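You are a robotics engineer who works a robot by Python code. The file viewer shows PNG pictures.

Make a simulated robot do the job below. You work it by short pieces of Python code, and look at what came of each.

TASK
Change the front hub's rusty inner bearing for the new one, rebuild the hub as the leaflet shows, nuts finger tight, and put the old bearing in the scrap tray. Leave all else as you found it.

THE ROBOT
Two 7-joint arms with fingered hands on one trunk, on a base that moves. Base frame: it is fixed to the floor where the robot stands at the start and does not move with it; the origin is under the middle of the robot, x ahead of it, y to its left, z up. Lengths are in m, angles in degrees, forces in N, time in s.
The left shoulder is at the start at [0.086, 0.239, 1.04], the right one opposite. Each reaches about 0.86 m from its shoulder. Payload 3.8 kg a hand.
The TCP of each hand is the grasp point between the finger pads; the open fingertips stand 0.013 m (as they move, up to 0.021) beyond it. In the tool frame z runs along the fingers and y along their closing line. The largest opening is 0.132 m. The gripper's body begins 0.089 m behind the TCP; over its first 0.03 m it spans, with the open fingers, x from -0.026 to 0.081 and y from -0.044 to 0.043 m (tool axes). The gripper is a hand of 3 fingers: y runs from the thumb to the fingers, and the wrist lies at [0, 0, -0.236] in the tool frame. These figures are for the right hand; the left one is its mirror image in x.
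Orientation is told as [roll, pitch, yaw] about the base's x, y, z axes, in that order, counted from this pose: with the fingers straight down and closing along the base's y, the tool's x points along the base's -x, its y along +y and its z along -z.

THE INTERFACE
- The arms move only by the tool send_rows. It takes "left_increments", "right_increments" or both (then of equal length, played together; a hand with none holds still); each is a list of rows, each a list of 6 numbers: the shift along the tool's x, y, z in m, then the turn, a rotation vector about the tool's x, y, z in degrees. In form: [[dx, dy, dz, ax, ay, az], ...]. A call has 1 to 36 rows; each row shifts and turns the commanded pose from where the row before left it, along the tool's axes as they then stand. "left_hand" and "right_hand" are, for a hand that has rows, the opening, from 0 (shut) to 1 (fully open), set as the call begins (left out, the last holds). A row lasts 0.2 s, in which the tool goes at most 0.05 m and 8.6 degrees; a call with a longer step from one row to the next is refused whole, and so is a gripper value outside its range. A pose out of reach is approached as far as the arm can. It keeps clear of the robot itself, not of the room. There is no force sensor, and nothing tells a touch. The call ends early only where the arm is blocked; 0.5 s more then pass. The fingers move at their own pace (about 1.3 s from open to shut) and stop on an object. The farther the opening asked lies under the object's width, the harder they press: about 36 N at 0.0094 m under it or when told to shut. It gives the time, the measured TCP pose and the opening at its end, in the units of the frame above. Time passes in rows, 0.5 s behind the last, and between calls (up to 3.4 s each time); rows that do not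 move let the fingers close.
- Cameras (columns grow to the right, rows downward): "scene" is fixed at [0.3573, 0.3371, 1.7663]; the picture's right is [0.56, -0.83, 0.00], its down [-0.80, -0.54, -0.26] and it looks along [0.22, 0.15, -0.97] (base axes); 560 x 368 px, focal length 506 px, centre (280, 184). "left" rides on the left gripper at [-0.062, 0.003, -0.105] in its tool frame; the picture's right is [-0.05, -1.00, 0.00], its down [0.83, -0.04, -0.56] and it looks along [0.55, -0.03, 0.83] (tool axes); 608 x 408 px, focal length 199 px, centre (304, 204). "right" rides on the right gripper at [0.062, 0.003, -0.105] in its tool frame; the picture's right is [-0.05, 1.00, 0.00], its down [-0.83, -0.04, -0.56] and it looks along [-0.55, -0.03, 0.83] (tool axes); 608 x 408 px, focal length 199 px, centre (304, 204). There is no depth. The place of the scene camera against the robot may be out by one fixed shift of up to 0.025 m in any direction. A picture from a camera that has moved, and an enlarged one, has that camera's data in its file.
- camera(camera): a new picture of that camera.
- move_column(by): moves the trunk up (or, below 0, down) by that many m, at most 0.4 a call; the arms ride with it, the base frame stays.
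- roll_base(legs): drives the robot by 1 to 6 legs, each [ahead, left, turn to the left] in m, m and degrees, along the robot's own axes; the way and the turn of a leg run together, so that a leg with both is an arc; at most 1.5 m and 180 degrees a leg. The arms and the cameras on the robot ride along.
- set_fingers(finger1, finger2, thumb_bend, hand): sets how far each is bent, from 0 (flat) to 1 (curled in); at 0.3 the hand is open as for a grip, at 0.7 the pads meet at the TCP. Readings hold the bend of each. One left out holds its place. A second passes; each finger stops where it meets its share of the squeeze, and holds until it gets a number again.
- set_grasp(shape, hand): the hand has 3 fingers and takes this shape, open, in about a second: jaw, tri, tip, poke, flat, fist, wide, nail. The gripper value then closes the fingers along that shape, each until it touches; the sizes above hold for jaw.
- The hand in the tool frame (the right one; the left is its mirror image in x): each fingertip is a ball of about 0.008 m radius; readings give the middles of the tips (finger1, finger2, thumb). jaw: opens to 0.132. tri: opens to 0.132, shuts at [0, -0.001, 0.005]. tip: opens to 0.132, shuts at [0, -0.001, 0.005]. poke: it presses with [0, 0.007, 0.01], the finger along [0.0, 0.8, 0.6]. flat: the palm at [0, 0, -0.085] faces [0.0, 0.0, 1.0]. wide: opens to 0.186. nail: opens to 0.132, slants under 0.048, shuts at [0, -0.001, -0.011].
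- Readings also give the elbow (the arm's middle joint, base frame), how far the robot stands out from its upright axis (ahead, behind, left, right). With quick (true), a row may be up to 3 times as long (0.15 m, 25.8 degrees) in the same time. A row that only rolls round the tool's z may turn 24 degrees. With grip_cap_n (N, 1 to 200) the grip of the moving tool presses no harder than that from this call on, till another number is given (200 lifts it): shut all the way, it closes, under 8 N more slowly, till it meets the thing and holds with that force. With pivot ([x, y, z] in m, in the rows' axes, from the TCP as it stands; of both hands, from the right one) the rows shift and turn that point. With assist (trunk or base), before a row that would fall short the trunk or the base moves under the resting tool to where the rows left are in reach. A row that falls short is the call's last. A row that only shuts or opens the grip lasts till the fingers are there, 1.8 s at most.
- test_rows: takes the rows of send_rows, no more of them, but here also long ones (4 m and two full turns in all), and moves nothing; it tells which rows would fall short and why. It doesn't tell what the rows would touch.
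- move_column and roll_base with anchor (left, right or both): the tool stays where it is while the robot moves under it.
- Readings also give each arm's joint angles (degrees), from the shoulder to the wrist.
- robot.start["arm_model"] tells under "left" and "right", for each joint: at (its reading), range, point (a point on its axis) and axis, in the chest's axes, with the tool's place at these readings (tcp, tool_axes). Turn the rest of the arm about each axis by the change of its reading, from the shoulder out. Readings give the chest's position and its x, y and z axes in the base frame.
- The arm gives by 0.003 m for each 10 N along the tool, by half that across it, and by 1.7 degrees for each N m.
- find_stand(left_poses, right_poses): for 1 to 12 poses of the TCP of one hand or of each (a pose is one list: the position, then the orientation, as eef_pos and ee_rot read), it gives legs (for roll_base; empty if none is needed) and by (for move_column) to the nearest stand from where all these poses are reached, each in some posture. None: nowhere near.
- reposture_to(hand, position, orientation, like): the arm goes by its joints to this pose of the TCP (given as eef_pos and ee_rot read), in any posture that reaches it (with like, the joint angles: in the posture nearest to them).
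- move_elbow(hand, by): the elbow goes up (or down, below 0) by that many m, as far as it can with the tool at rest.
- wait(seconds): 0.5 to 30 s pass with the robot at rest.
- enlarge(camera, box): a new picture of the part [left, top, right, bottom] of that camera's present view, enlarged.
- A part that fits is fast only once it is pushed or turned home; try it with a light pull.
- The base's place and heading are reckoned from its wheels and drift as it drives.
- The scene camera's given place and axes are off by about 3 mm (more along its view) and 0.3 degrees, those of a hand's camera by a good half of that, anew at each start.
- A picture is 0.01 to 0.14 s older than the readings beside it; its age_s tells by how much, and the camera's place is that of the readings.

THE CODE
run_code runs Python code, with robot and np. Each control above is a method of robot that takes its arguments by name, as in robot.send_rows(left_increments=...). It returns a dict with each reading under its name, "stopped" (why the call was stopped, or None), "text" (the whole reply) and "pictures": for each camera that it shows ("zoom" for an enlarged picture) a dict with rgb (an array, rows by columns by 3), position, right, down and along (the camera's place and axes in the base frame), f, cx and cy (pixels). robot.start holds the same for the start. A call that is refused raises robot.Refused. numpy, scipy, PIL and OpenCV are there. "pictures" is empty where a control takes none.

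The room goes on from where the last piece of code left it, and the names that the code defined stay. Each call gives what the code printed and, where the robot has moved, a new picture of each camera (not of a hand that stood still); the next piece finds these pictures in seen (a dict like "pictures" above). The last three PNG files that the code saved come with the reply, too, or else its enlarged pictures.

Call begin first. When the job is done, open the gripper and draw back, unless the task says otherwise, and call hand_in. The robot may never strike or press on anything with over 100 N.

Request:
begin()

```text
The code runs in /workdir/runs/start0.
time_s: 0.0
left_eef_pos: [0.3388, 0.3597, 1.0222]
left_ee_rot: [0.0, 0.0, 0.0]
left_grip_width: 0.1319
left_shape: jaw
left_bend: [0.3, 0.3, 0.3]
left_fingertips: [[-0.0123, 0.0741, 0.0044], [0.012, 0.0736, 0.0048], [0.0004, -0.0755, 0.004]]
left_joint angles: [64.4, 132.6, -15.6, 121.5, -47.3, 90.2, -58.7]
left_elbow: [0.0726, 0.4964, 1.2355]
right_eef_pos: [0.2988, 0.057, 1.039]
right_ee_rot: [0.0, 0.0, -0.2]
right_grip_width: 0.1317
right_shape: jaw
right_bend: [0.3, 0.3, 0.3]
right_fingertips: [[0.0124, 0.0741, 0.0053], [-0.0125, 0.0743, 0.0056], [-0.0003, -0.0747, 0.004]]
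right_joint angles: [135.4, 29.5, -52.1, 107.4, 115.7, -107.8, 25.8]
right_elbow: [0.3951, -0.206, 1.171]
trunk travel left (down, up): [-0.35, 0.132]
robot x, y, heading: [-0.0016, -0.0006, 0.2]
stands out: [0.469, 0.28, 0.577, 0.297]
chest position: [0.0464, -0.0003, 1.0483]
chest axes: [[0.874, 0.0, -0.4859], [0.0, 1.0, 0.0], [0.4859, 0.0, 0.874]]
at 0 s; pictures: scene, right, left
```

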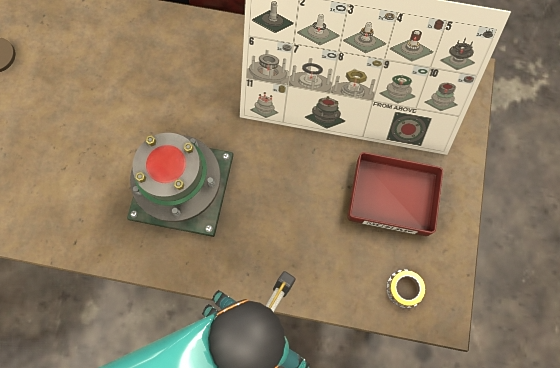

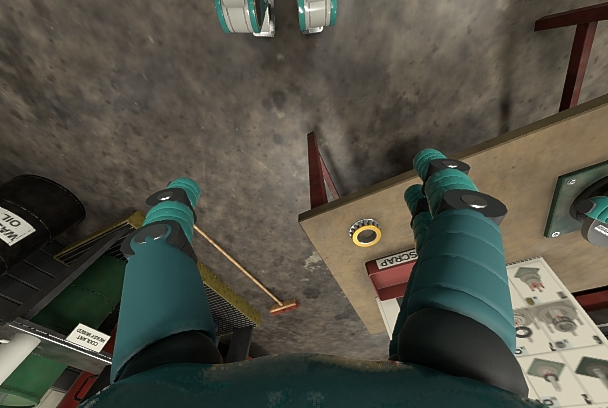

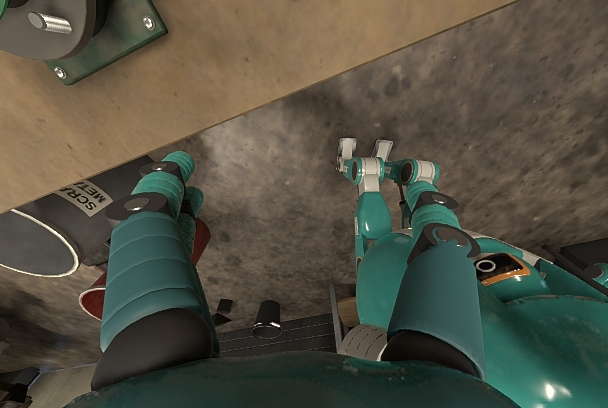

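```python
from PIL import Image
import os
print(os.getcwd())
print(robot.start.keys())
def save(a,name): Image.fromarray(a).save(name)
r=robot.enlarge(camera='scene',box=[235,0,375,92]); save(r['pictures']['zoom']['rgb'],'a.png'); print(r['pictures']['zoom']['rgb'].shape, r['text'])
r=robot.enlarge(camera='scene',box=[370,0,515,95]); save(r['pictures']['zoom']['rgb'],'b.png')
r=robot.enlarge(camera='scene',box=[235,60,465,160]); save(r['pictures']['zoom']['rgb'],'c.png')
for k,v in robot.start['pictures'].items(): print(k,{a:b for a,b in v.items() if a!='rgb'})
print(robot.start['arm_model'])
```

```text
/workdir/runs/start0
dict_keys(['stopped', 'text', 'time_s', 'left_eef_pos', 'left_ee_rot', 'left_grip_width', 'left_shape', 'left_bend', 'left_fingertips', 'left_joint angles', 'left_elbow', 'right_eef_pos', 'right_ee_rot', 'right_grip_width', 'right_shape', 'right_bend', 'right_fingertips', 'right_joint angles', 'right_elbow', 'trunk travel left (down, up)', 'robot x, y, heading', 'stands out', 'chest position', 'chest axes', 'pictures', 'arm_model'])
(368, 560, 3) 4.00 times; it has an f, cx and cy of its own
scene {'position': array([0.3573, 0.3371, 1.7663]), 'right': array([ 0.556 , -0.8312,  0.    ]), 'down': array([-0.8022, -0.5365, -0.262 ]), 'along': array([ 0.2178,  0.1457, -0.9651]), 'f': 505.5, 'cx': 280.0, 'cy': 184.0, 'age_s': 0.026}
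right {'position': array([0.2363, 0.0608, 1.1429]), 'right': array([5.430e-02, 9.986e-01, 6.000e-04]), 'down': array([ 0.8301, -0.0455,  0.5557]), 'along': array([ 0.5549, -0.0297, -0.8313]), 'f': 198.6, 'cx': 304.0, 'cy': 204.0, 'age_s': 0.033}
left {'position': array([0.4002, 0.3644, 1.1255]), 'right': array([ 5.310e-02, -9.985e-01, -4.000e-04]), 'down': array([-0.8315, -0.0445,  0.5536]), 'along': array([-0.5528, -0.0291, -0.8328]), 'f': 198.6, 'cx': 304.0, 'cy': 204.0, 'age_s': 0.038}
{'left': {'at': [64.38, 132.64, -15.64, 121.45, -47.26, 90.25, -58.7], 'range': [[-66.0, 170.0], [-23.0, 147.0], [-147.0, 147.0], [2.0, 144.0], [-164.0, 164.0], [-115.0, 115.0], [-172.0, 172.0]], 'point': [[0.02, 0.1739, 0.0], [0.0384, 0.2395, 0.0111], [0.0009, 0.3176, 0.054], [-0.0677, 0.4965, 0.1769], [0.0032, 0.4656, 0.2398], [0.1539, 0.3605, 0.3246], [0.1807, 0.3605, 0.2766]], 'axis': [[0.0, -0.9553, -0.2955], [0.4324, -0.2665, 0.8614], [0.3875, -0.8077, -0.4444], [0.6674, 0.5783, -0.4691], [-0.7447, 0.5194, -0.4192], [0.4539, 0.8546, 0.2524], [-0.4861, 0.0, 0.8739]], 'slides': [False, False, False, False, False, False, False], 'tcp': [0.2688, 0.3605, 0.1181], 'tool_axes': [[-0.8739, -0.0002, -0.4861], [-0.0001, 1.0, -0.0001], [0.4861, 0.0, -0.8739]]}, 'right': {'at': [135.44, 29.52, -52.14, 107.42, 115.72, -107.77, 25.8], 'range': [[-66.0, 170.0], [-23.0, 147.0], [-147.0, 147.0], [2.0, 144.0], [-164.0, 164.0], [-115.0, 115.0], [-172.0, 172.0]], 'point': [[0.02, -0.1739, 0.0], [0.0343, -0.2326, 0.0334], [0.1006, -0.2324, 0.1038], [0.2459, -0.2054, 0.2769], [0.2139, -0.1157, 0.3065], [0.1107, 0.0579, 0.3199], [0.1375, 0.0579, 0.2719]], 'axis': [[0.0, -0.9553, 0.2955], [0.7125, -0.2073, -0.6703], [0.6855, 0.0017, 0.7281], [-0.6545, -0.4367, 0.6172], [-0.5096, 0.8578, 0.0665], [0.7872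, 0.4337, 0.4385], [0.4862, 0.0009, -0.8738]], 'slides': [False, False, False, False, False, False, False], 'tcp': [0.2256, 0.0581, 0.1134], 'tool_axes': [[-0.8738, 0.0018, -0.4862], [0.0011, 1.0, 0.0017], [0.4862, 0.0009, -0.8738]]}}
at 0 s; pictures: a.png, b.png, c.png
```

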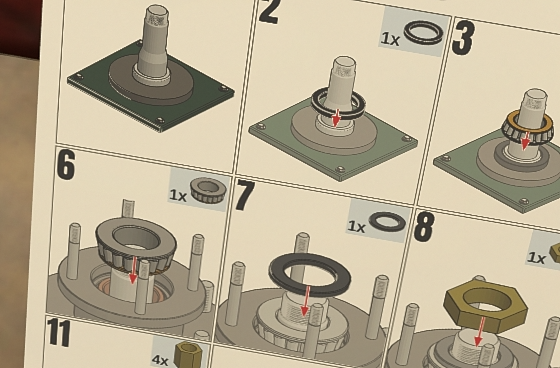

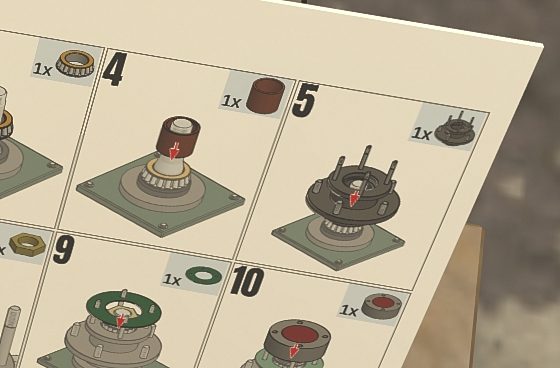

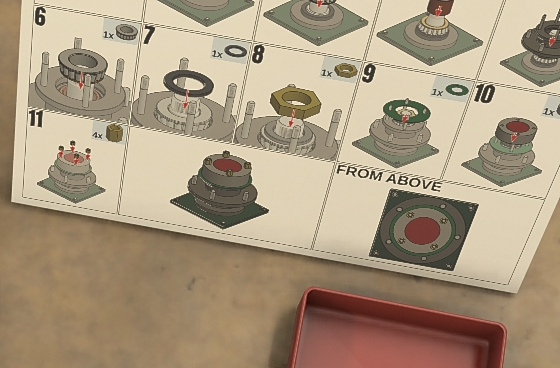

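```python
def zoom(cam,box,name=None):
    r=robot.enlarge(camera=cam,box=[int(b) for b in box]); p=r['pictures']['zoom']
    if name: save(p['rgb'],name)
    return p
def sheet(ims,name,cols=2):
    h=max(i.shape[0] for i in ims); w=max(i.shape[1] for i in ims)
    rows=(len(ims)+cols-1)//cols
    S=np.zeros((rows*h,cols*w,3),np.uint8)
    for k,i in enumerate(ims): S[(k//cols)*h:(k//cols)*h+i.shape[0],(k%cols)*w:(k%cols)*w+i.shape[1]]=i
    save(S,name)
ims=[zoom('scene',b)['rgb'] for b in ([245,0,338,61],[335,0,428,61],[420,15,513,76],[240,35,333,96])]
sheet(ims,'a.png')
ims=[zoom('scene',b)['rgb'] for b in ([320,45,413,106],[395,55,488,116],[238,75,331,136],[350,95,443,156])]
sheet(ims,'b.png')
ims=[zoom('scene',b)['rgb'] for b in ([105,125,255,240],[120,125,225,200],[360,258,453,319],[330,140,470,245])]
sheet(ims,'c.png')
```

```text
at 0 s; pictures: a.png, b.png, c.png
```

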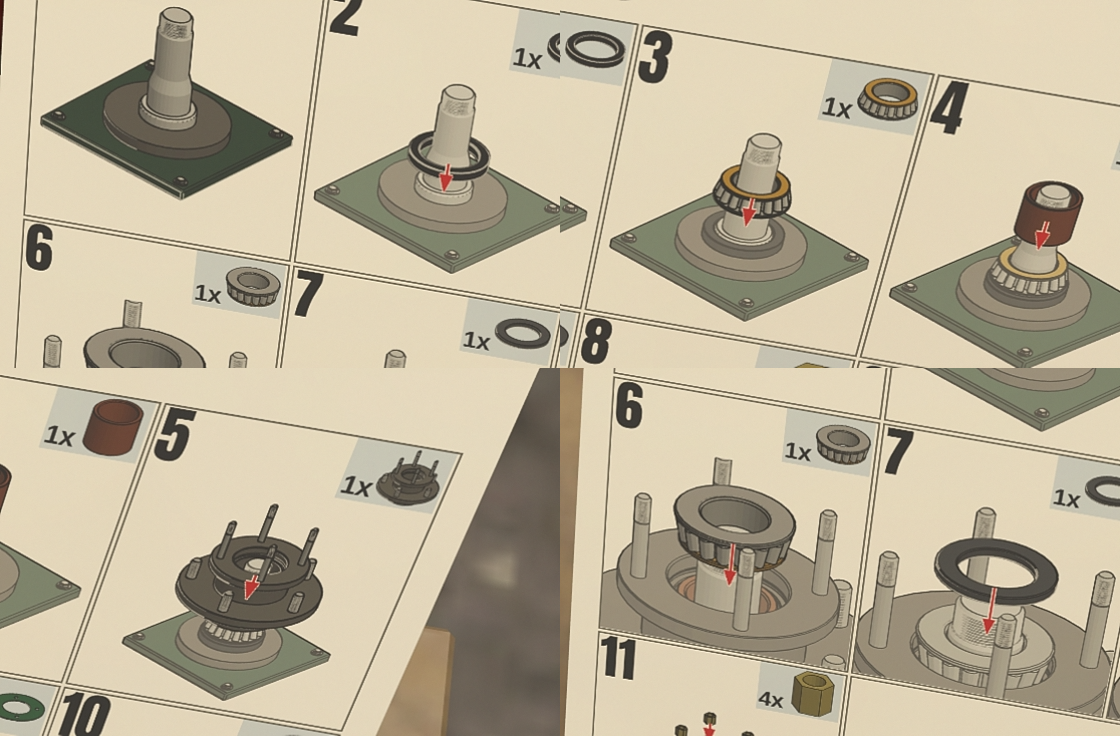

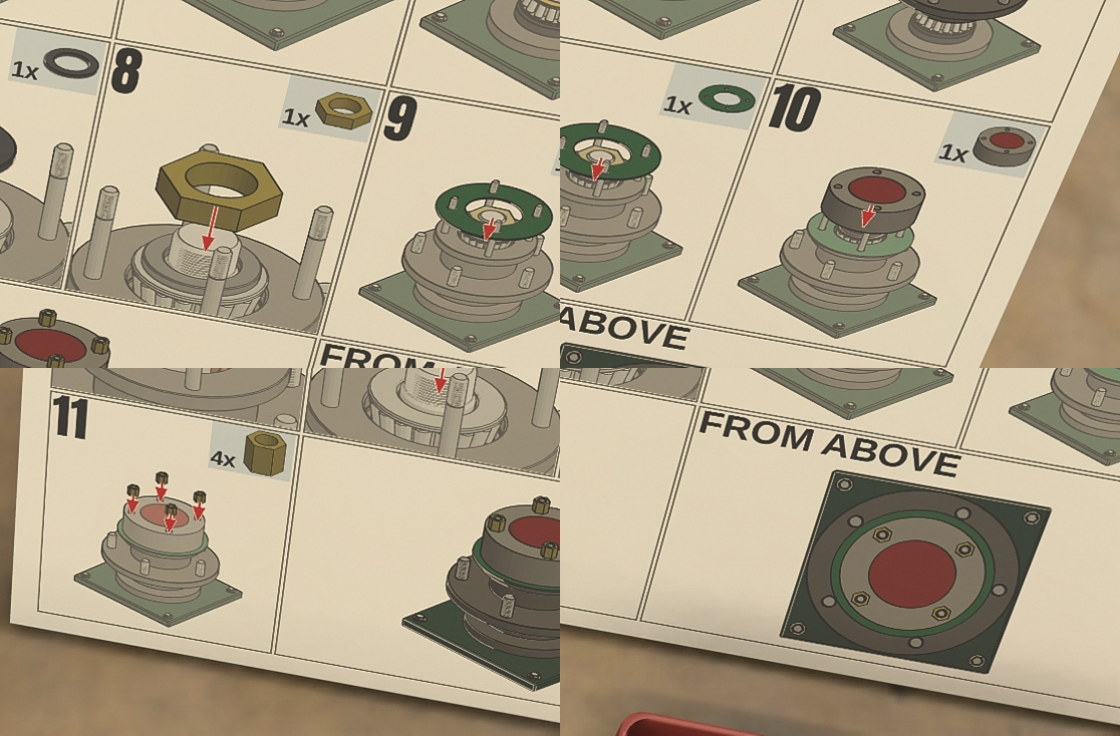

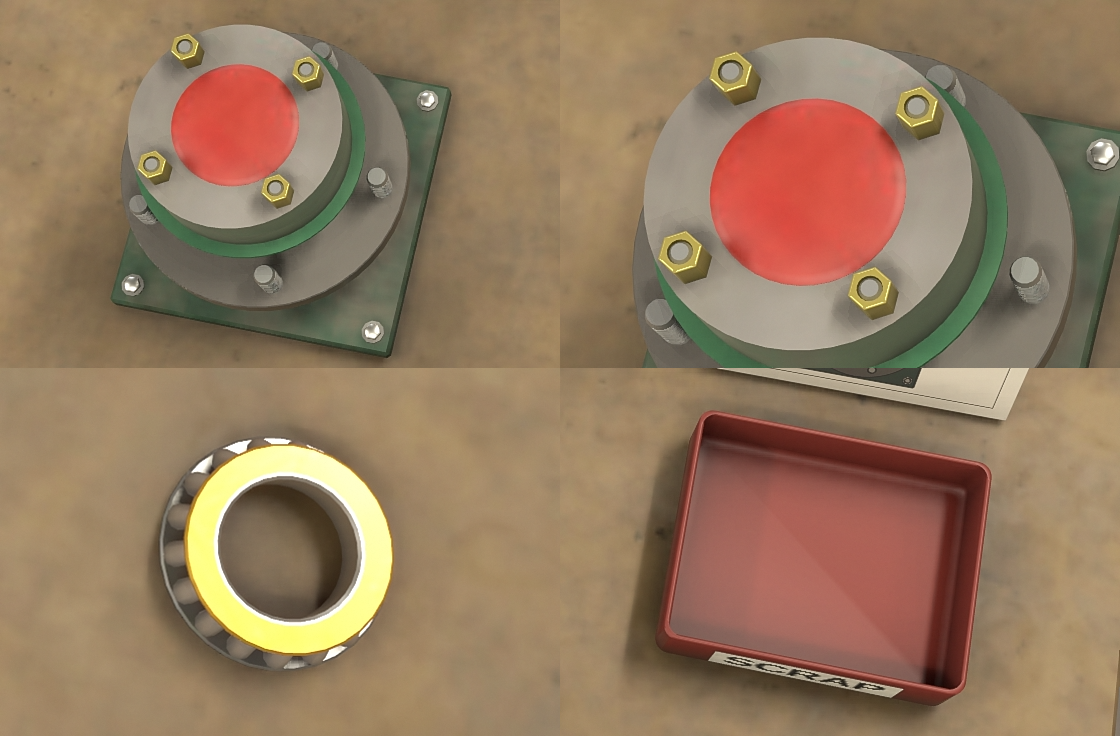

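```python
import time
from scipy.spatial.transform import Rotation as Rot
np.set_printoptions(precision=4,suppress=True,linewidth=160)
def ray(p,u,v):
    d=np.array(p['along'])+np.array(p['right'])*(u-p['cx'])/p['f']+np.array(p['down'])*(v-p['cy'])/p['f']
    return np.array(p['position']),d/np.linalg.norm(d)
def atz(p,u,v,z):
    o,d=ray(p,u,v); return o+d*(z-o[2])/d[2]
def proj(p,X):
    d=np.array(X)-p['position']; z=d@p['along']
    return np.stack([p['cx']+p['f']*(d@p['right'])/z,p['cy']+p['f']*(d@p['down'])/z],-1)
def tri(*obs):
    A=np.zeros((3,3));b=np.zeros(3);R=[]
    for p,u,v in obs:
        o,d=ray(p,u,v);M=np.eye(3)-np.outer(d,d);A+=M;b+=M@o;R.append((o,M))
    X=np.linalg.solve(A,b); return X,[round(float(np.linalg.norm(M@(X-o))),4) for o,M in R]
P0=robot.start['pictures']
print('bearing',tri((P0['scene'],408,288),(P0['right'],366,236)))
print('corner',tri((P0['scene'],469,349),(P0['right'],299,215)))
print('bolt',tri((P0['scene'],209,228.5),(P0['left'],149,22)))
print('bolt',tri((P0['scene'],133.5,214),(P0['left'],60,73)))
print('bolt',tri((P0['scene'],209,228.5),(P0['right'],571,182)))
print('bolt',tri((P0['scene'],226,156.5),(P0['right'],556,234)))
save(np.array(Image.fromarray(P0['scene']['rgb']).resize((1120,736),Image.LANCZOS)),'a.png')
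save(np.array(Image.fromarray(P0['right']['rgb']).resize((1216,816),Image.LANCZOS)),'b.png')
```

```text
bearing (array([0.5349, 0.1765, 0.8295]), [0.0005, 0.0005])
corner (array([0.5064, 0.0284, 0.7889]), [0.0079, 0.0079])
bolt (array([0.43  , 0.5402, 0.8293]), [0.0073, 0.0073])
bolt (array([0.3741, 0.6826, 0.8138]), [0.0081, 0.0081])
bolt (array([0.4274, 0.5419, 0.8184]), [0.0042, 0.0042])
bolt (array([0.5612, 0.5992, 0.8169]), [0.0025, 0.0025])
at 0 s; pictures: a.png, b.png
```

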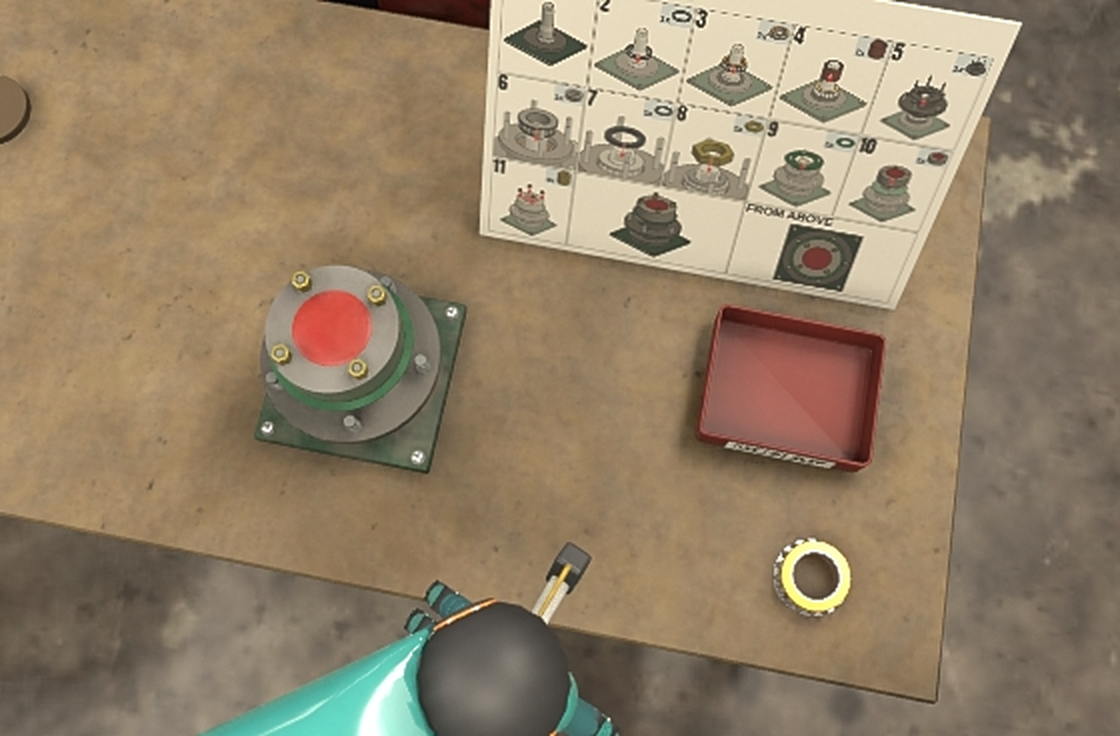

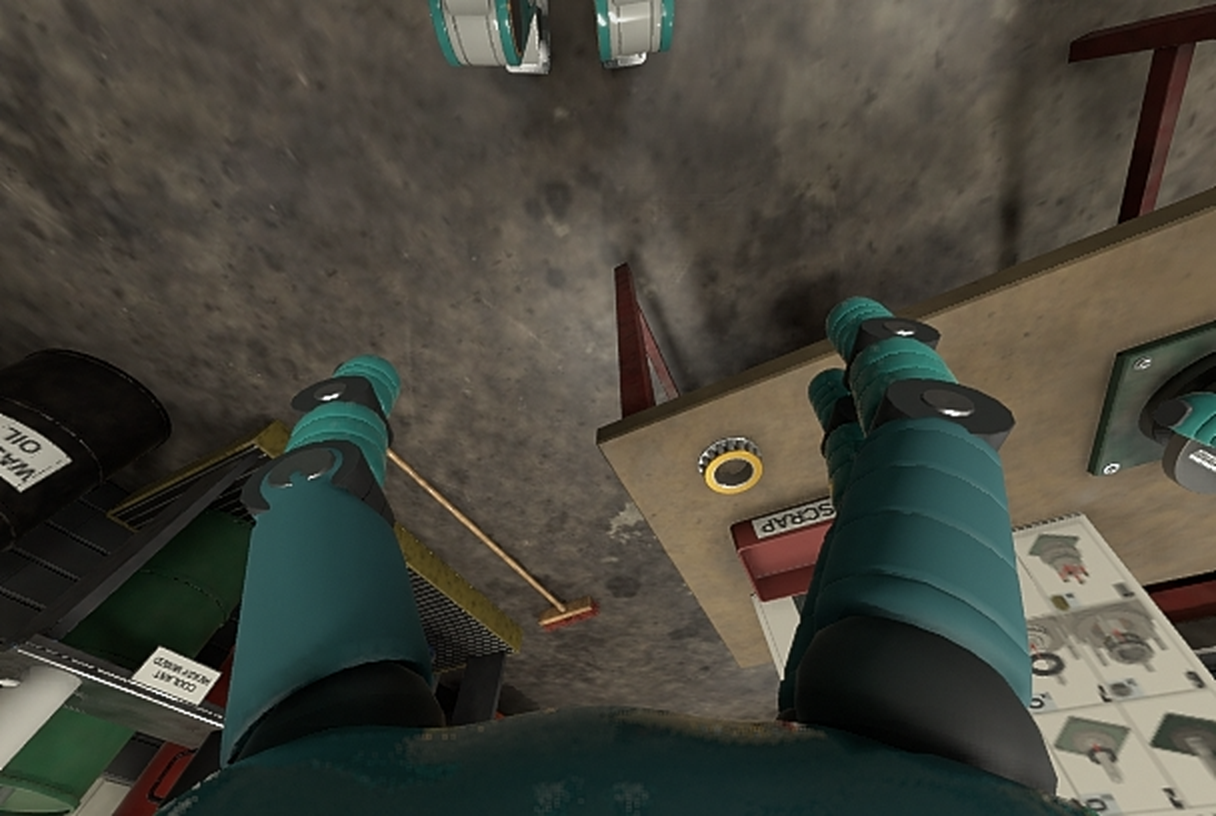

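```python
S=P0['scene']
for n,(u,v) in dict(c_fr=(469,349),e_left=(0,256),c_br=(494,59),back=(160,0),tray1=(349,218),tray2=(435,235),leaf1=(240,117),leaf2=(447,154),pl1=(127,219),pl2=(215,236),pl3=(233,153),disc=(0,55),brg=(406,289)).items(): print(n,atz(S,u,v,0.80))
print('floor foot',atz(P0['right'],535,25,0.02),atz(P0['right'],607,12,0.02),atz(P0['right'],311,133,0.02))
R0=np.diag([-1.,1,-1])
def Rof(rpy): return Rot.from_euler('xyz',rpy,degrees=True).as_matrix()@R0
def rpyof(R): return Rot.from_matrix(R@R0.T).as_euler('xyz',degrees=True)
ST={'last':robot.start}
def upd(r):
    if 'left_eef_pos' in r: ST['last']=r
    if r.get('stopped'): print('STOPPED:',r['stopped'])
    return r
def pose(h):
    r=ST['last']; return np.array(r[h+'_eef_pos']),Rof(r[h+'_ee_rot'])
def show(h=None):
    r=ST['last']
    for k in ([h] if h else ['left','right']):
        print(k,r[k+'_eef_pos'],r[k+'_ee_rot'],'w',r[k+'_grip_width'],'j',r[k+'_joint angles'],'el',r[k+'_elbow'])
r=upd(robot.move_column(by=0.12)); print(r['text'])
zoom('scene',[0,20,93,81],'a.png')
```

```text
c_fr [0.508  0.0242 0.8   ]
e_left [0.1602 0.8477 0.8   ]
c_br [1.0566 0.2582 0.8   ]
back [0.7771 0.9352 0.8   ]
tray1 [0.593  0.3333 0.8   ]
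tray2 [0.6568 0.178  0.8   ]
leaf1 [0.6482 0.6306 0.8   ]
leaf2 [0.8143 0.2383 0.8   ]
pl1 [0.3514 0.691  0.8   ]
pl2 [0.4194 0.5294 0.8   ]
pl3 [0.5765 0.5976 0.8   ]
disc [0.4805 1.1364 0.8   ]
brg [0.5372 0.1732 0.8   ]
floor foot [0.1266 1.0499 0.02  ] [0.101  1.3235 0.02  ] [0.5198 0.0845 0.02  ]
time_s: 2.0
left_eef_pos: [0.3406, 0.3603, 1.1393]
left_ee_rot: [-0.1, 0.0, -0.1]
left_grip_width: 0.1319
left_shape: jaw
left_bend: [0.3, 0.3, 0.3]
left_fingertips: [[-0.0123, 0.0741, 0.0044], [0.012, 0.0736, 0.0048], [0.0004, -0.0755, 0.004]]
left_joint angles: [7.5, 130.6, 16.0, 110.7, -48.6, 85.0, -61.9]
left_elbow: [0.0637, 0.4809, 1.3847]
right_eef_pos: [0.3008, 0.0594, 1.1583]
right_ee_rot: [-0.1, 0.3, -0.1]
right_grip_width: 0.1317
right_shape: jaw
right_bend: [0.3, 0.3, 0.3]
right_fingertips: [[0.0124, 0.0741, 0.0053], [-0.0125, 0.0743, 0.0056], [-0.0003, -0.0747, 0.004]]
right_joint angles: [112.9, 25.4, -50.5, 100.4, 109.4, -110.2, 15.7]
right_elbow: [0.3468, -0.2133, 1.2845]
trunk travel left (down, up): [-0.47, 0.012]
robot x, y, heading: [-0.0015, -0.0006, 0.2]
stands out: [0.428, 0.28, 0.561, 0.304]
chest position: [-0.0058, -0.0012, 1.1736]
chest axes: [[0.9833, -0.0002, -0.1822], [0.0001, 1.0, -0.0003], [0.1822, 0.0003, 0.9833]]
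at 2 s; pictures: scene, right, left, a.png
```

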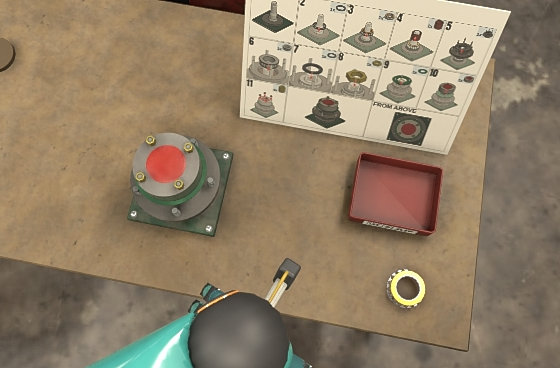

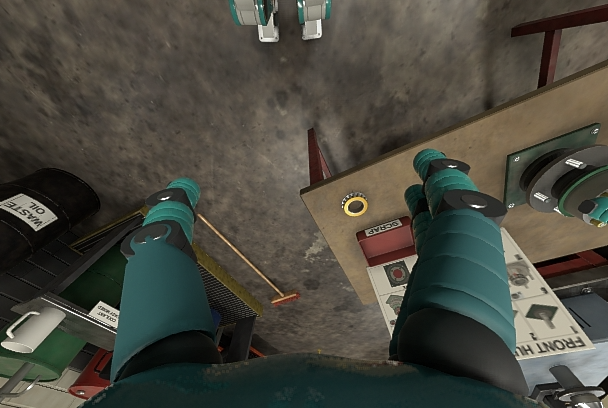

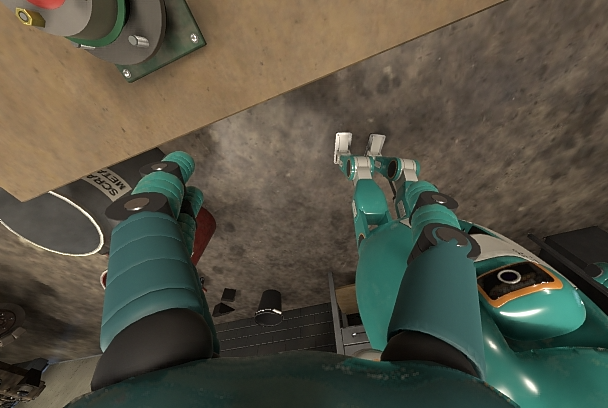

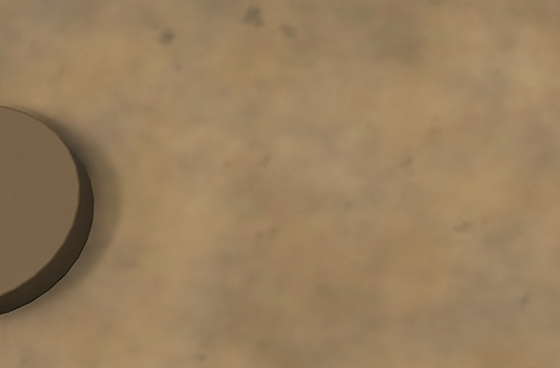

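```python
r=upd(robot.roll_base(legs=[[0.0,0.372,0],[0.0,0,22.7],[0.04,-0.017,0]])); print(r['text'])
```

```text
time_s: 8.1
left_eef_pos: [0.2193, 0.8351, 1.1418]
left_ee_rot: [-0.1, -0.2, 22.5]
left_grip_width: 0.1319
left_shape: jaw
left_bend: [0.3, 0.3, 0.3]
left_fingertips: [[-0.0123, 0.0741, 0.0044], [0.012, 0.0736, 0.0048], [0.0004, -0.0755, 0.004]]
left_joint angles: [7.7, 130.6, 15.9, 110.7, -48.6, 85.2, -61.8]
left_elbow: [-0.0819, 0.8422, 1.3838]
right_eef_pos: [0.2998, 0.5396, 1.1588]
right_ee_rot: [0.0, -0.1, 22.5]
right_grip_width: 0.1317
right_shape: jaw
right_bend: [0.3, 0.3, 0.3]
right_fingertips: [[0.0124, 0.0741, 0.0053], [-0.0125, 0.0743, 0.0056], [-0.0003, -0.0747, 0.004]]
right_joint angles: [113.2, 25.5, -50.4, 100.6, 109.4, -110.3, 15.8]
right_elbow: [0.4466, 0.3046, 1.2847]
trunk travel left (down, up): [-0.469, 0.012]
robot x, y, heading: [0.0464, 0.3722, 22.5]
stands out: [0.425, 0.28, 0.562, 0.304]
chest position: [0.0387, 0.3685, 1.1733]
chest axes: [[0.9083, 0.3778, -0.1796], [-0.3841, 0.9233, -0.0003], [0.1657, 0.0693, 0.9837]]
at 8 s; pictures: scene, right, left
```

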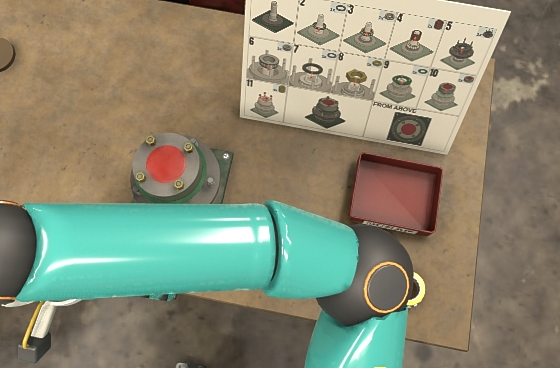

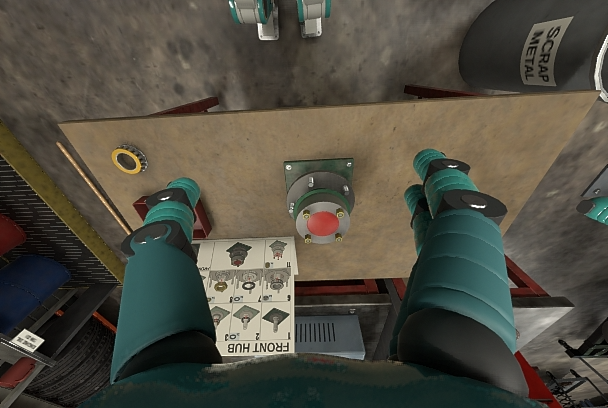

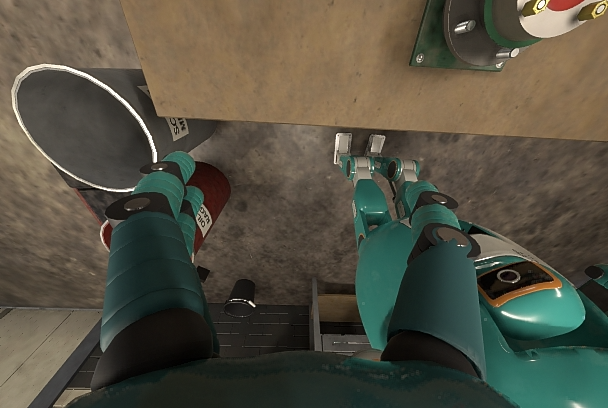

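```python
HD=22.7
nd=np.array([np.cos(np.radians(HD)),np.sin(np.radians(HD)),0]); sd=np.array([-nd[1],nd[0],0]); zd=np.array([0,0,1.])
HUB0=np.array([0.465,0.645,0])
def W(n,s,z): return HUB0+n*nd+s*sd+z*zd
def toW(p): d=np.array(p)-HUB0; return np.array([d@nd,d@sd,d@zd])
def Ry(yaw): return Rof([0,0,yaw])
CMD={}
def sync(h=None):
    for k in ([h] if h else ['left','right']): CMD[k]=pose(k)
sync()
def mkrows(p0,Ra,p1,Rb,step=0.03,astep=7.0,n=None):
    rv=Rot.from_matrix(Ra.T@Rb).as_rotvec()
    if n is None: n=max(1,int(np.ceil(np.linalg.norm(p1-p0)/step-1e-6)),int(np.ceil(np.degrees(np.linalg.norm(rv))/astep-1e-6)))
    rows=[];R=Ra.copy();dR=Rot.from_rotvec(rv/n).as_matrix()
    for i in range(n):
        rows.append([float(x) for x in list(R.T@(p1-p0)/n)+list(np.degrees(rv/n))]);R=R@dR
    return rows
def apply(p,R,rows):
    p=p.copy();R=R.copy()
    for w in rows:
        p=p+R@np.array(w[:3]);R=R@Rot.from_rotvec(np.radians(w[3:])).as_matrix()
    return p,R
def err(h):
    p,R=pose(h);return (p-CMD[h][0])*1000,np.degrees(Rot.from_matrix(R@CMD[h][1].T).as_rotvec())
def send(h,rows,grip=None,**kw):
    for i in range(0,len(rows),36):
        a={h+'_increments':rows[i:i+36]}
        if grip is not None and i==0: a[h+'_hand']=float(grip)
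        r=upd(robot.send_rows(**a,**kw))
        CMD[h]=apply(*CMD[h],rows[i:i+36])
        if r['stopped']: print(r['text'][:400]); sync(h); return r
    return r
def goto(h,p=None,R=None,grip=None,step=0.03,astep=7.0,pad=0,**kw):
    p0,Ra=CMD[h]
    p=p0 if p is None else np.array(p,float); R=Ra if R is None else R
    rows=mkrows(p0,Ra,p,R,step,astep)+[[0.]*6]*pad
    return send(h,rows,grip,**kw)
def test(h,p,R):
    rows=mkrows(*CMD[h],np.array(p),R,0.05,12)
    return robot.test_rows(**{h+'_increments':rows})['text']
print(toW(pose('right')[0]),toW(pose('left')[0]))
print(test('right',W(-0.12,-0.36,1.12),Ry(HD)))
r=goto('right',W(-0.12,-0.36,1.12),Ry(HD)); show(); print(err('right')); print(r['text'][:300]); print(r['pictures'].keys())
```

```text
[-0.1931 -0.0335  1.1588] [-0.1533  0.2702  1.1418]
every row is in reach
right fingertips at the last pose, as now bent (base frame): [[0.453, 0.33, 1.115], [0.475, 0.339, 1.115], [0.521, 0.197, 1.117]]
left [0.2198, 0.834, 1.1421] [0.0, -0.1, 22.5] w 0.1319 j [7.5, 130.7, 16.0, 110.6, -48.5, 85.2, -61.9] el [-0.0819, 0.8422, 1.3838]
right [0.4929, 0.2649, 1.12] [-0.1, 0.1, 22.5] w 0.1317 j [96.2, 84.3, -56.1, 116.6, 113.1, -103.5, -31.1] el [0.4235, -0.0151, 1.2762]
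(array([-0.3216, -1.6776,  0.    ]), array([-0.1308,  0.0539, -0.1999]))
time_s: 11.1
left_eef_pos: [0.2198, 0.834, 1.1421]
left_ee_rot: [0.0, -0.1, 22.5]
left_grip_width: 0.1319
left_shape: jaw
left_bend: [0.3, 0.3, 0.3]
left_fingertips: [[-0.0123, 0.0741, 0.0044], [0.012, 0.0736, 0.0048], [0.0004, -0.0755, 0.004]]
left_joint angles: [7.5, 130.7, 16.0, 110.6, -48.5, 85.
dict_keys([])
at 11 s; pictures: scene, right
```

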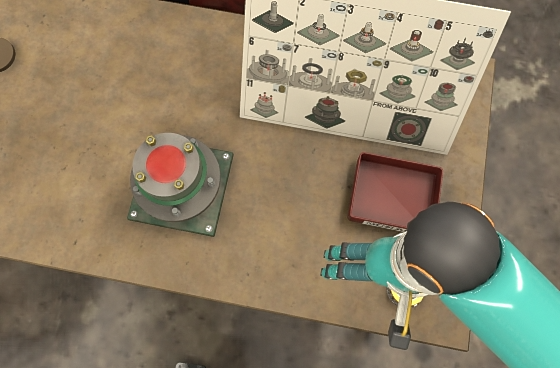

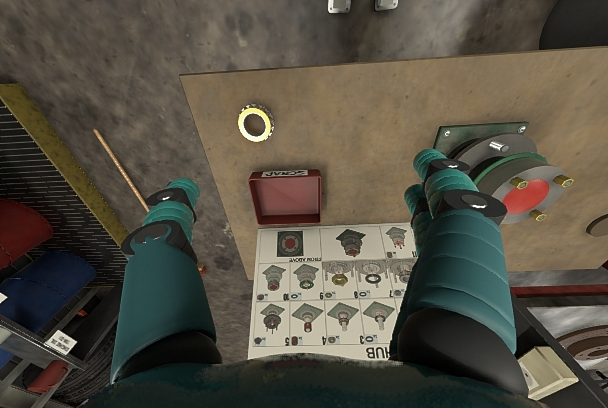

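```python
p=zoom('right',[230,215,440,362]); save(p['rgb'][::-1,::-1].copy(),'a.png')
Z=[[0.]*6]
ims=[]
for shp in ['tri','tip','nail']:
    r=upd(robot.set_grasp(shape=shp,hand='left'))
    print(shp,r['left_grip_width'],r['left_bend'],r['left_fingertips'],r['left_eef_pos'])
    for g in [0.6,0.35,0.2,0.1,0.0]:
        r=send('left',Z,g)
        print('  ',g,r['left_grip_width'],r['left_bend'],r['left_fingertips'],r['left_eef_pos'],r['left_ee_rot'],r['time_s'])
        if g in (0.2,0.0): ims.append(robot.camera(camera='left')['pictures']['left']['rgb'])
sheet(ims,'b.png')
```

```text
tri 0.1319 [0.3, 0.3, 0.3] [[-0.0123, 0.0741, 0.0044], [0.012, 0.0736, 0.0048], [0.0004, -0.0755, 0.004]] [0.22, 0.8339, 1.1423]
   0.6 0.0783 [0.47, 0.47, 0.47] [[-0.0117, 0.0461, 0.0061], [0.0125, 0.0464, 0.0058], [-0.0002, -0.0483, 0.006]] [0.22, 0.8339, 1.1423] [0.0, -0.1, 22.5] 13.8
   0.35 0.0465 [0.57, 0.57, 0.56] [[-0.0117, 0.0305, 0.0056], [0.012, 0.0299, 0.0052], [0.0001, -0.0323, 0.004]] [0.22, 0.8339, 1.1423] [0.0, -0.1, 22.5] 15.0
   0.2 0.0252 [0.62, 0.62, 0.62] [[-0.0114, 0.0206, 0.0043], [0.0115, 0.0208, 0.0039], [-0.0002, -0.0212, 0.0041]] [0.22, 0.8339, 1.1423] [0.0, -0.1, 22.5] 16.3
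   0.1 0.0131 [0.67, 0.67, 0.66] [[-0.0119, 0.013, 0.0051], [0.0119, 0.0127, 0.0053], [0.0001, -0.014, 0.0032]] [0.22, 0.8339, 1.1423] [0.0, -0.1, 22.5] 17.2
   0.0 0.0 [0.73, 0.73, 0.72] [[-0.0126, 0.0016, 0.0042], [0.0129, 0.0016, 0.0041], [0.0007, -0.0023, 0.0016]] [0.22, 0.8339, 1.1423] [0.0, -0.1, 22.5] 18.3
tip 0.1312 [0.33, 0.33, 0.32] [[-0.0119, 0.0695, 0.0073], [0.0124, 0.0687, 0.0085], [-0.0004, -0.0711, 0.0059]] [0.22, 0.8339, 1.1423]
   0.6 0.0783 [0.47, 0.47, 0.46] [[-0.0124, 0.0469, 0.0054], [0.0118, 0.0472, 0.0047], [0.0001, -0.0476, 0.0037]] [0.22, 0.8339, 1.1423] [0.0, -0.1, 22.5] 20.8
   0.35 0.0469 [0.56, 0.56, 0.56] [[-0.0112, 0.0306, 0.0048], [0.0123, 0.0313, 0.0043], [0.0005, -0.0321, 0.0039]] [0.22, 0.8339, 1.1423] [0.0, -0.1, 22.5] 22.2
   0.2 0.0248 [0.62, 0.62, 0.63] [[-0.0118, 0.0204, 0.0044], [0.0112, 0.0209, 0.0048], [0.0006, -0.0204, 0.0037]] [0.22, 0.8339, 1.1423] [0.0, -0.1, 22.5] 23.5
   0.1 0.0113 [0.67, 0.67, 0.67] [[-0.0118, 0.0129, 0.0057], [0.0118, 0.013, 0.0047], [-0.0002, -0.014, 0.0039]] [0.22, 0.8339, 1.1423] [0.0, -0.1, 22.5] 24.6
   0.0 0.0001 [0.72, 0.72, 0.7] [[-0.0114, 0.0037, 0.0042], [0.0115, 0.0031, 0.0043], [-0.0003, -0.0034, 0.0025]] [0.22, 0.8339, 1.1423] [0.0, -0.1, 22.5] 25.5
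nail 0.1308 [0.34, 0.34, 0.32] [[-0.0121, 0.067, 0.0077], [0.0121, 0.0675, 0.008], [-0.0003, -0.0694, 0.0071]] [0.22, 0.8339, 1.1423]
   0.6 0.0783 [0.46, 0.46, 0.46] [[-0.0119, 0.0473, 0.0056], [0.0115, 0.0471, 0.005], [-0.0005, -0.0491, 0.0055]] [0.22, 0.8339, 1.1423] [0.0, -0.1, 22.5] 28.1
   0.35 0.0477 [0.6, 0.6, 0.42] [[-0.0121, 0.0297, -0.0108], [0.0115, 0.0294, -0.0112], [-0.0005, -0.032, -0.0119]] [0.22, 0.8339, 1.1423] [0.0, -0.1, 22.5] 29.6
   0.2 0.0245 [0.68, 0.68, 0.51] [[-0.0114, 0.0195, -0.0109], [0.0118, 0.0201, -0.0105], [-0.0001, -0.0214, -0.0123]] [0.22, 0.8339, 1.1423] [0.0, -0.1, 22.5] 31.1
   0.1 0.0133 [0.72, 0.72, 0.55] [[-0.0125, 0.0144, -0.0105], [0.0123, 0.0138, -0.0114], [-0.0002, -0.0163, -0.012]] [0.22, 0.8339, 1.1423] [0.0, -0.1, 22.5] 32.4
   0.0 0.0 [0.77, 0.77, 0.89] [[-0.0119, 0.0023, -0.0128], [0.012, 0.0027, -0.0113], [-0.0005, -0.004, -0.0142]] [0.22, 0.8339, 1.1423] [0.0, -0.1, 22.5] 33.5
at 34 s; pictures: scene, left, a.png, b.png
```

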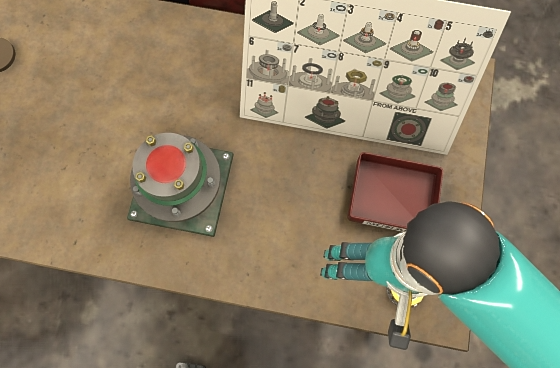

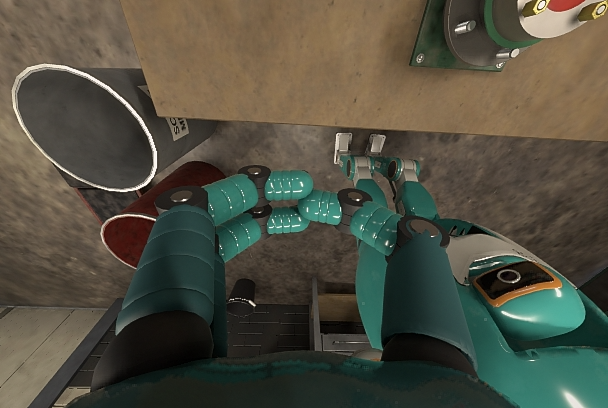

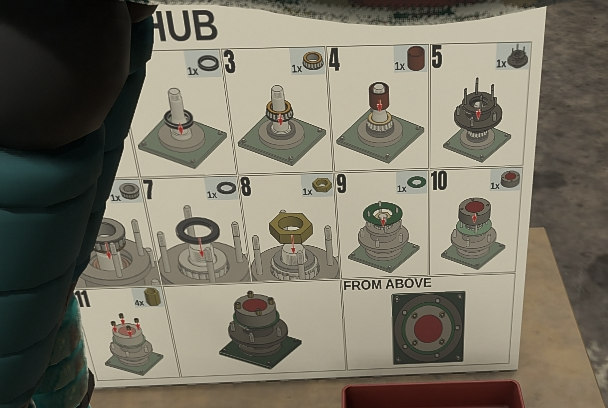

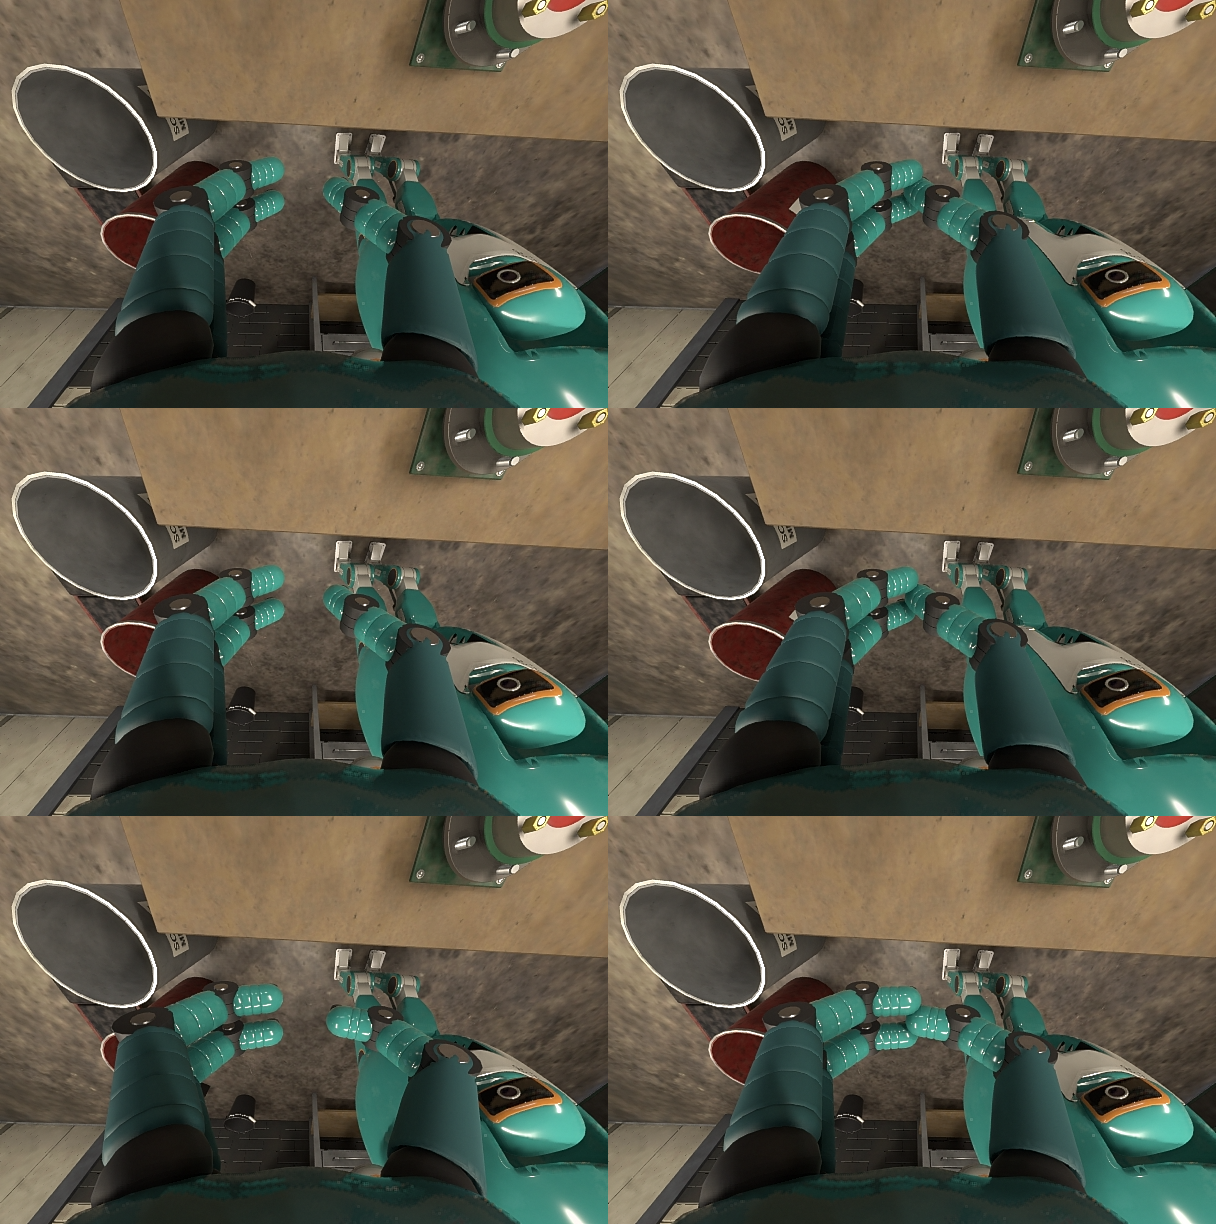

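```python
r=upd(robot.set_grasp(shape='jaw',hand='left'))
r=goto('left',W(0,0,1.10),Ry(HD),grip=1.0); show('left'); print(err('left'))
for a in [90,-90,170,-170]:
    rows=[[0,0,0,0,0,a/17]]*17
    print(a,robot.test_rows(left_increments=rows)['text'][:300])
p=zoom('left',[204,100,404,234],'a.png'); print({k:v for k,v in p.items() if k!='rgb'})
```

```text
left [0.3581, 0.7254, 1.1183] [0.1, -0.1, 22.8] w 0.1313 j [-52.7, 146.5, 84.3, 95.7, -60.6, 90.3, -38.9] el [0.0814, 0.8446, 1.3363]
(array([-106.9,   80.4,   18.3]), array([ 0.1309, -0.0535,  0.1001]))
90 every row is in reach
left fingertips at the last pose, as now bent (base frame): [[0.433, 0.746, 1.114], [0.423, 0.768, 1.114], [0.291, 0.699, 1.114]]
-90 every row is in reach
left fingertips at the last pose, as now bent (base frame): [[0.287, 0.711, 1.113], [0.296, 0.689, 1.113], [0.429, 0.757, 1.115]]
170 left hand would fall short: row 14, 15, 16, 17 (row 14: joint 1, 2, 7 at its end (1 is at the shoulder); short by 0.001 m and 4.0 degrees; another posture of the arm reaches the last pose; with assist the robot looks for a place from which the rows are in reach)
left fingertips at the last pose, as 
-170 every row is in reach
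left fingertips at the last pose, as now bent (base frame): [[0.365, 0.653, 1.114], [0.388, 0.659, 1.114], [0.343, 0.801, 1.115]]
{'position': array([0.4142, 0.7526, 1.2223]), 'right': array([ 0.4345, -0.9007, -0.0019]), 'down': array([-0.7488, -0.3623,  0.555 ]), 'along': array([-0.5005, -0.2397, -0.8319]), 'f': 603.7, 'cx': 304.0, 'cy': 316.5, 'age_s': 0.026}
at 37 s; pictures: scene, left, a.png
```

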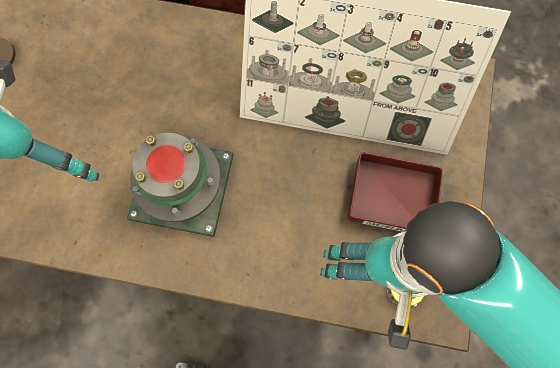

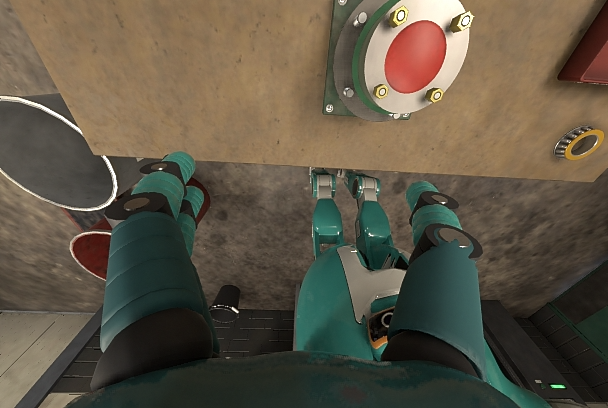

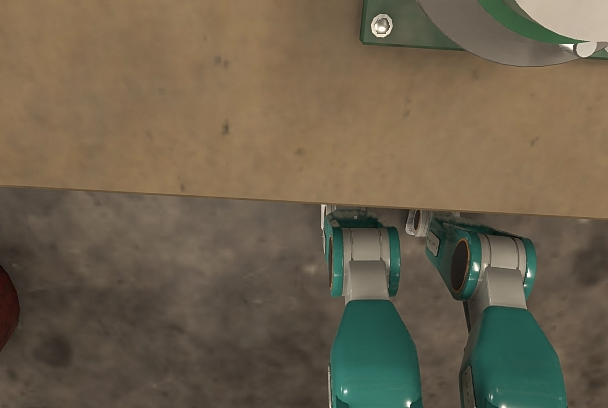

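```python
print(r['text'][:200]); print([ (k,v) for k,v in r.items() if k not in ('text','pictures')][:3]); print(r['text'][-600:])
from scipy.optimize import least_squares
AM=robot.start['arm_model']
def fk(h,q,full=False):
    m=AM[h];R=np.eye(3);t=np.zeros(3);pts=[]
    for i in range(7):
        a=np.array(m['axis'][i]);a/=np.linalg.norm(a);pt=np.array(m['point'][i])
        pts.append(R@pt+t)
        Ri=Rot.from_rotvec(a*np.radians(q[i]-m['at'][i])).as_matrix()
        t=t+R@(pt-Ri@pt);R=R@Ri
    l=ST['last'];C=np.array(l['chest axes']).T;c=np.array(l['chest position'])
    p=C@(R@np.array(m['tcp'])+t)+c;Rt=C@R@np.array(m['tool_axes']).T
    if full: return p,Rt,np.array([C@x+c for x in pts])
    return p,Rt
for h in ['left','right']:
    p,R,pts=fk(h,ST['last'][h+'_joint angles'],True);print(p-pose(h)[0],rpyof(R),pts[3],ST['last'][h+'_elbow'])
def iks(h,p,R,N=60,seed=0):
    rg=np.array(AM[h]['range']);rs=np.random.RandomState(seed);out=[]
    def f(q):
        a,b=fk(h,q);return np.r_[(a-p)*10,Rot.from_matrix(b@R.T).as_rotvec()]
    for k in range(N):
        q0=rs.uniform(rg[:,0],rg[:,1])
        s=least_squares(f,q0,bounds=(rg[:,0],rg[:,1]),max_nfev=60,x_scale=50)
        if s.cost<1e-6: out.append((min(np.min(s.x[:6]-rg[:6,0]),np.min(rg[:6,1]-s.x[:6])),s.x,fk(h,s.x,True)[2][3]))
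    out.sort(key=lambda x:-x[0]);return out
for z in [1.08,0.96,0.82]:
    print(z)
    for m,q,e in iks('left',W(0,0,z),Ry(HD),30)[:7]: print(round(m),q.round(),toW(e))
```

```text
time_s: 36.8
left_eef_pos: [0.3581, 0.7254, 1.1183]
left_ee_rot: [0.1, -0.1, 22.8]
left_grip_width: 0.1313
left_shape: jaw
left_bend: [0.3, 0.3, 0.3]
left_fingertips: [[-0.0123, 0.0735, 0.0048], [0.01
[('stopped', None), ('time_s', 36.8), ('left_eef_pos', [0.3581, 0.7254, 1.1183])]
t_grip_width: 0.1317
right_shape: jaw
right_bend: [0.3, 0.3, 0.3]
right_fingertips: [[0.0124, 0.0741, 0.0053], [-0.0125, 0.0743, 0.0056], [-0.0003, -0.0747, 0.004]]
right_joint angles: [96.9, 84.6, -55.9, 116.8, 113.5, -103.8, -30.8]
right_elbow: [0.4278, -0.0101, 1.2739]
left joints allow a turn about the tool's z of: [130.0, -210.0]
trunk travel left (down, up): [-0.469, 0.012]
robot x, y, heading: [0.0467, 0.3722, 22.5]
stands out: [0.512, 0.28, 0.498, 0.568]
chest position: [0.0413, 0.3693, 1.1714]
chest axes: [[0.9066, 0.3771, -0.1894], [-0.384, 0.9233, -0.0001], [0.1749, 0.0728, 0.9819]]
[ 0.0004 -0.0001 -0.0013] [ 0.0787 -0.0234 22.8433] [0.0843 0.8432 1.3375] [0.0814, 0.8446, 1.3363]
[ 0.0009  0.0001 -0.0018] [-0.115   0.1163 22.4896] [ 0.4248 -0.0143  1.2736] [0.4278, -0.0101, 1.2739]
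1.08
30 [121.  50. -93.  87. -64.  85. -31.] [-0.1772  0.2406  1.329 ]
24 [115.  50. -83.  87. -70.  91. -29.] [-0.168   0.247   1.3028]
23 [114.  49. -81.  87. -71.  92. -29.] [-0.1666  0.2477  1.2985]
16 [107.  48. -70.  86. -77.  99. -27.] [-0.1567  0.2494  1.2648]
16 [106.  48. -69.  86. 102. -99. 154.] [-0.1561  0.2492  1.2626]
13 [103.  46. -64.  86. -81. 102. -26.] [-0.1524  0.2481  1.248 ]
11 [ 102.   46.  -61.   86.   98. -104.  154.] [-0.1504  0.2467  1.2397]
0.96
38 [107.  47. -91.  91. -77.  77. -26.] [-0.1543  0.2493  1.2551]
33 [102.  47. -84.  91. -81.  82. -25.] [-0.1522  0.2547  1.2337]
31 [101.  47. -81.  91.  97. -84. 155.] [-0.1516  0.256   1.2256]
31 [100.  47. -80.  91.  97. -84. 155.] [-0.1513  0.2565  1.222 ]
30 [100.  47. -80.  91. -83.  85. -25.] [-0.1513  0.2568  1.2208]
24 [ 94.  45. -71.  91. -89.  91. -24.] [-0.15    0.2587  1.1919]
22 [ 92.  45. -68.  91.  90. -93. 156.] [-0.1498  0.2583  1.1833]
0.82
40 [ 86.  40. -84.  86.  84. -75. 155.] [-0.1489  0.2461  1.1376]
39 [ 85.  40. -81.  86. -97.  76. -26.] [-0.1507  0.2477  1.1297]
37 [ 83.  40. -79.  86. -99.  78. -26.] [-0.1522  0.2486  1.123 ]
36 [ 83.  40. -78.  86.  81. -79. 154.] [-0.1529  0.2488  1.12  ]
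36 [ 105.   38. -111.   86.  -76.   55.  -27.] [-0.1376  0.2089  1.2202]
29 [ 76.  38. -67.  86.  74. -86. 152.] [-0.1624  0.2494  1.0844]
18 [  67.   32.  -52.   86. -118.   97.  -32.] [-0.1796  0.238   1.0338]
at 37 s; pictures: none, as the robot has not moved
```

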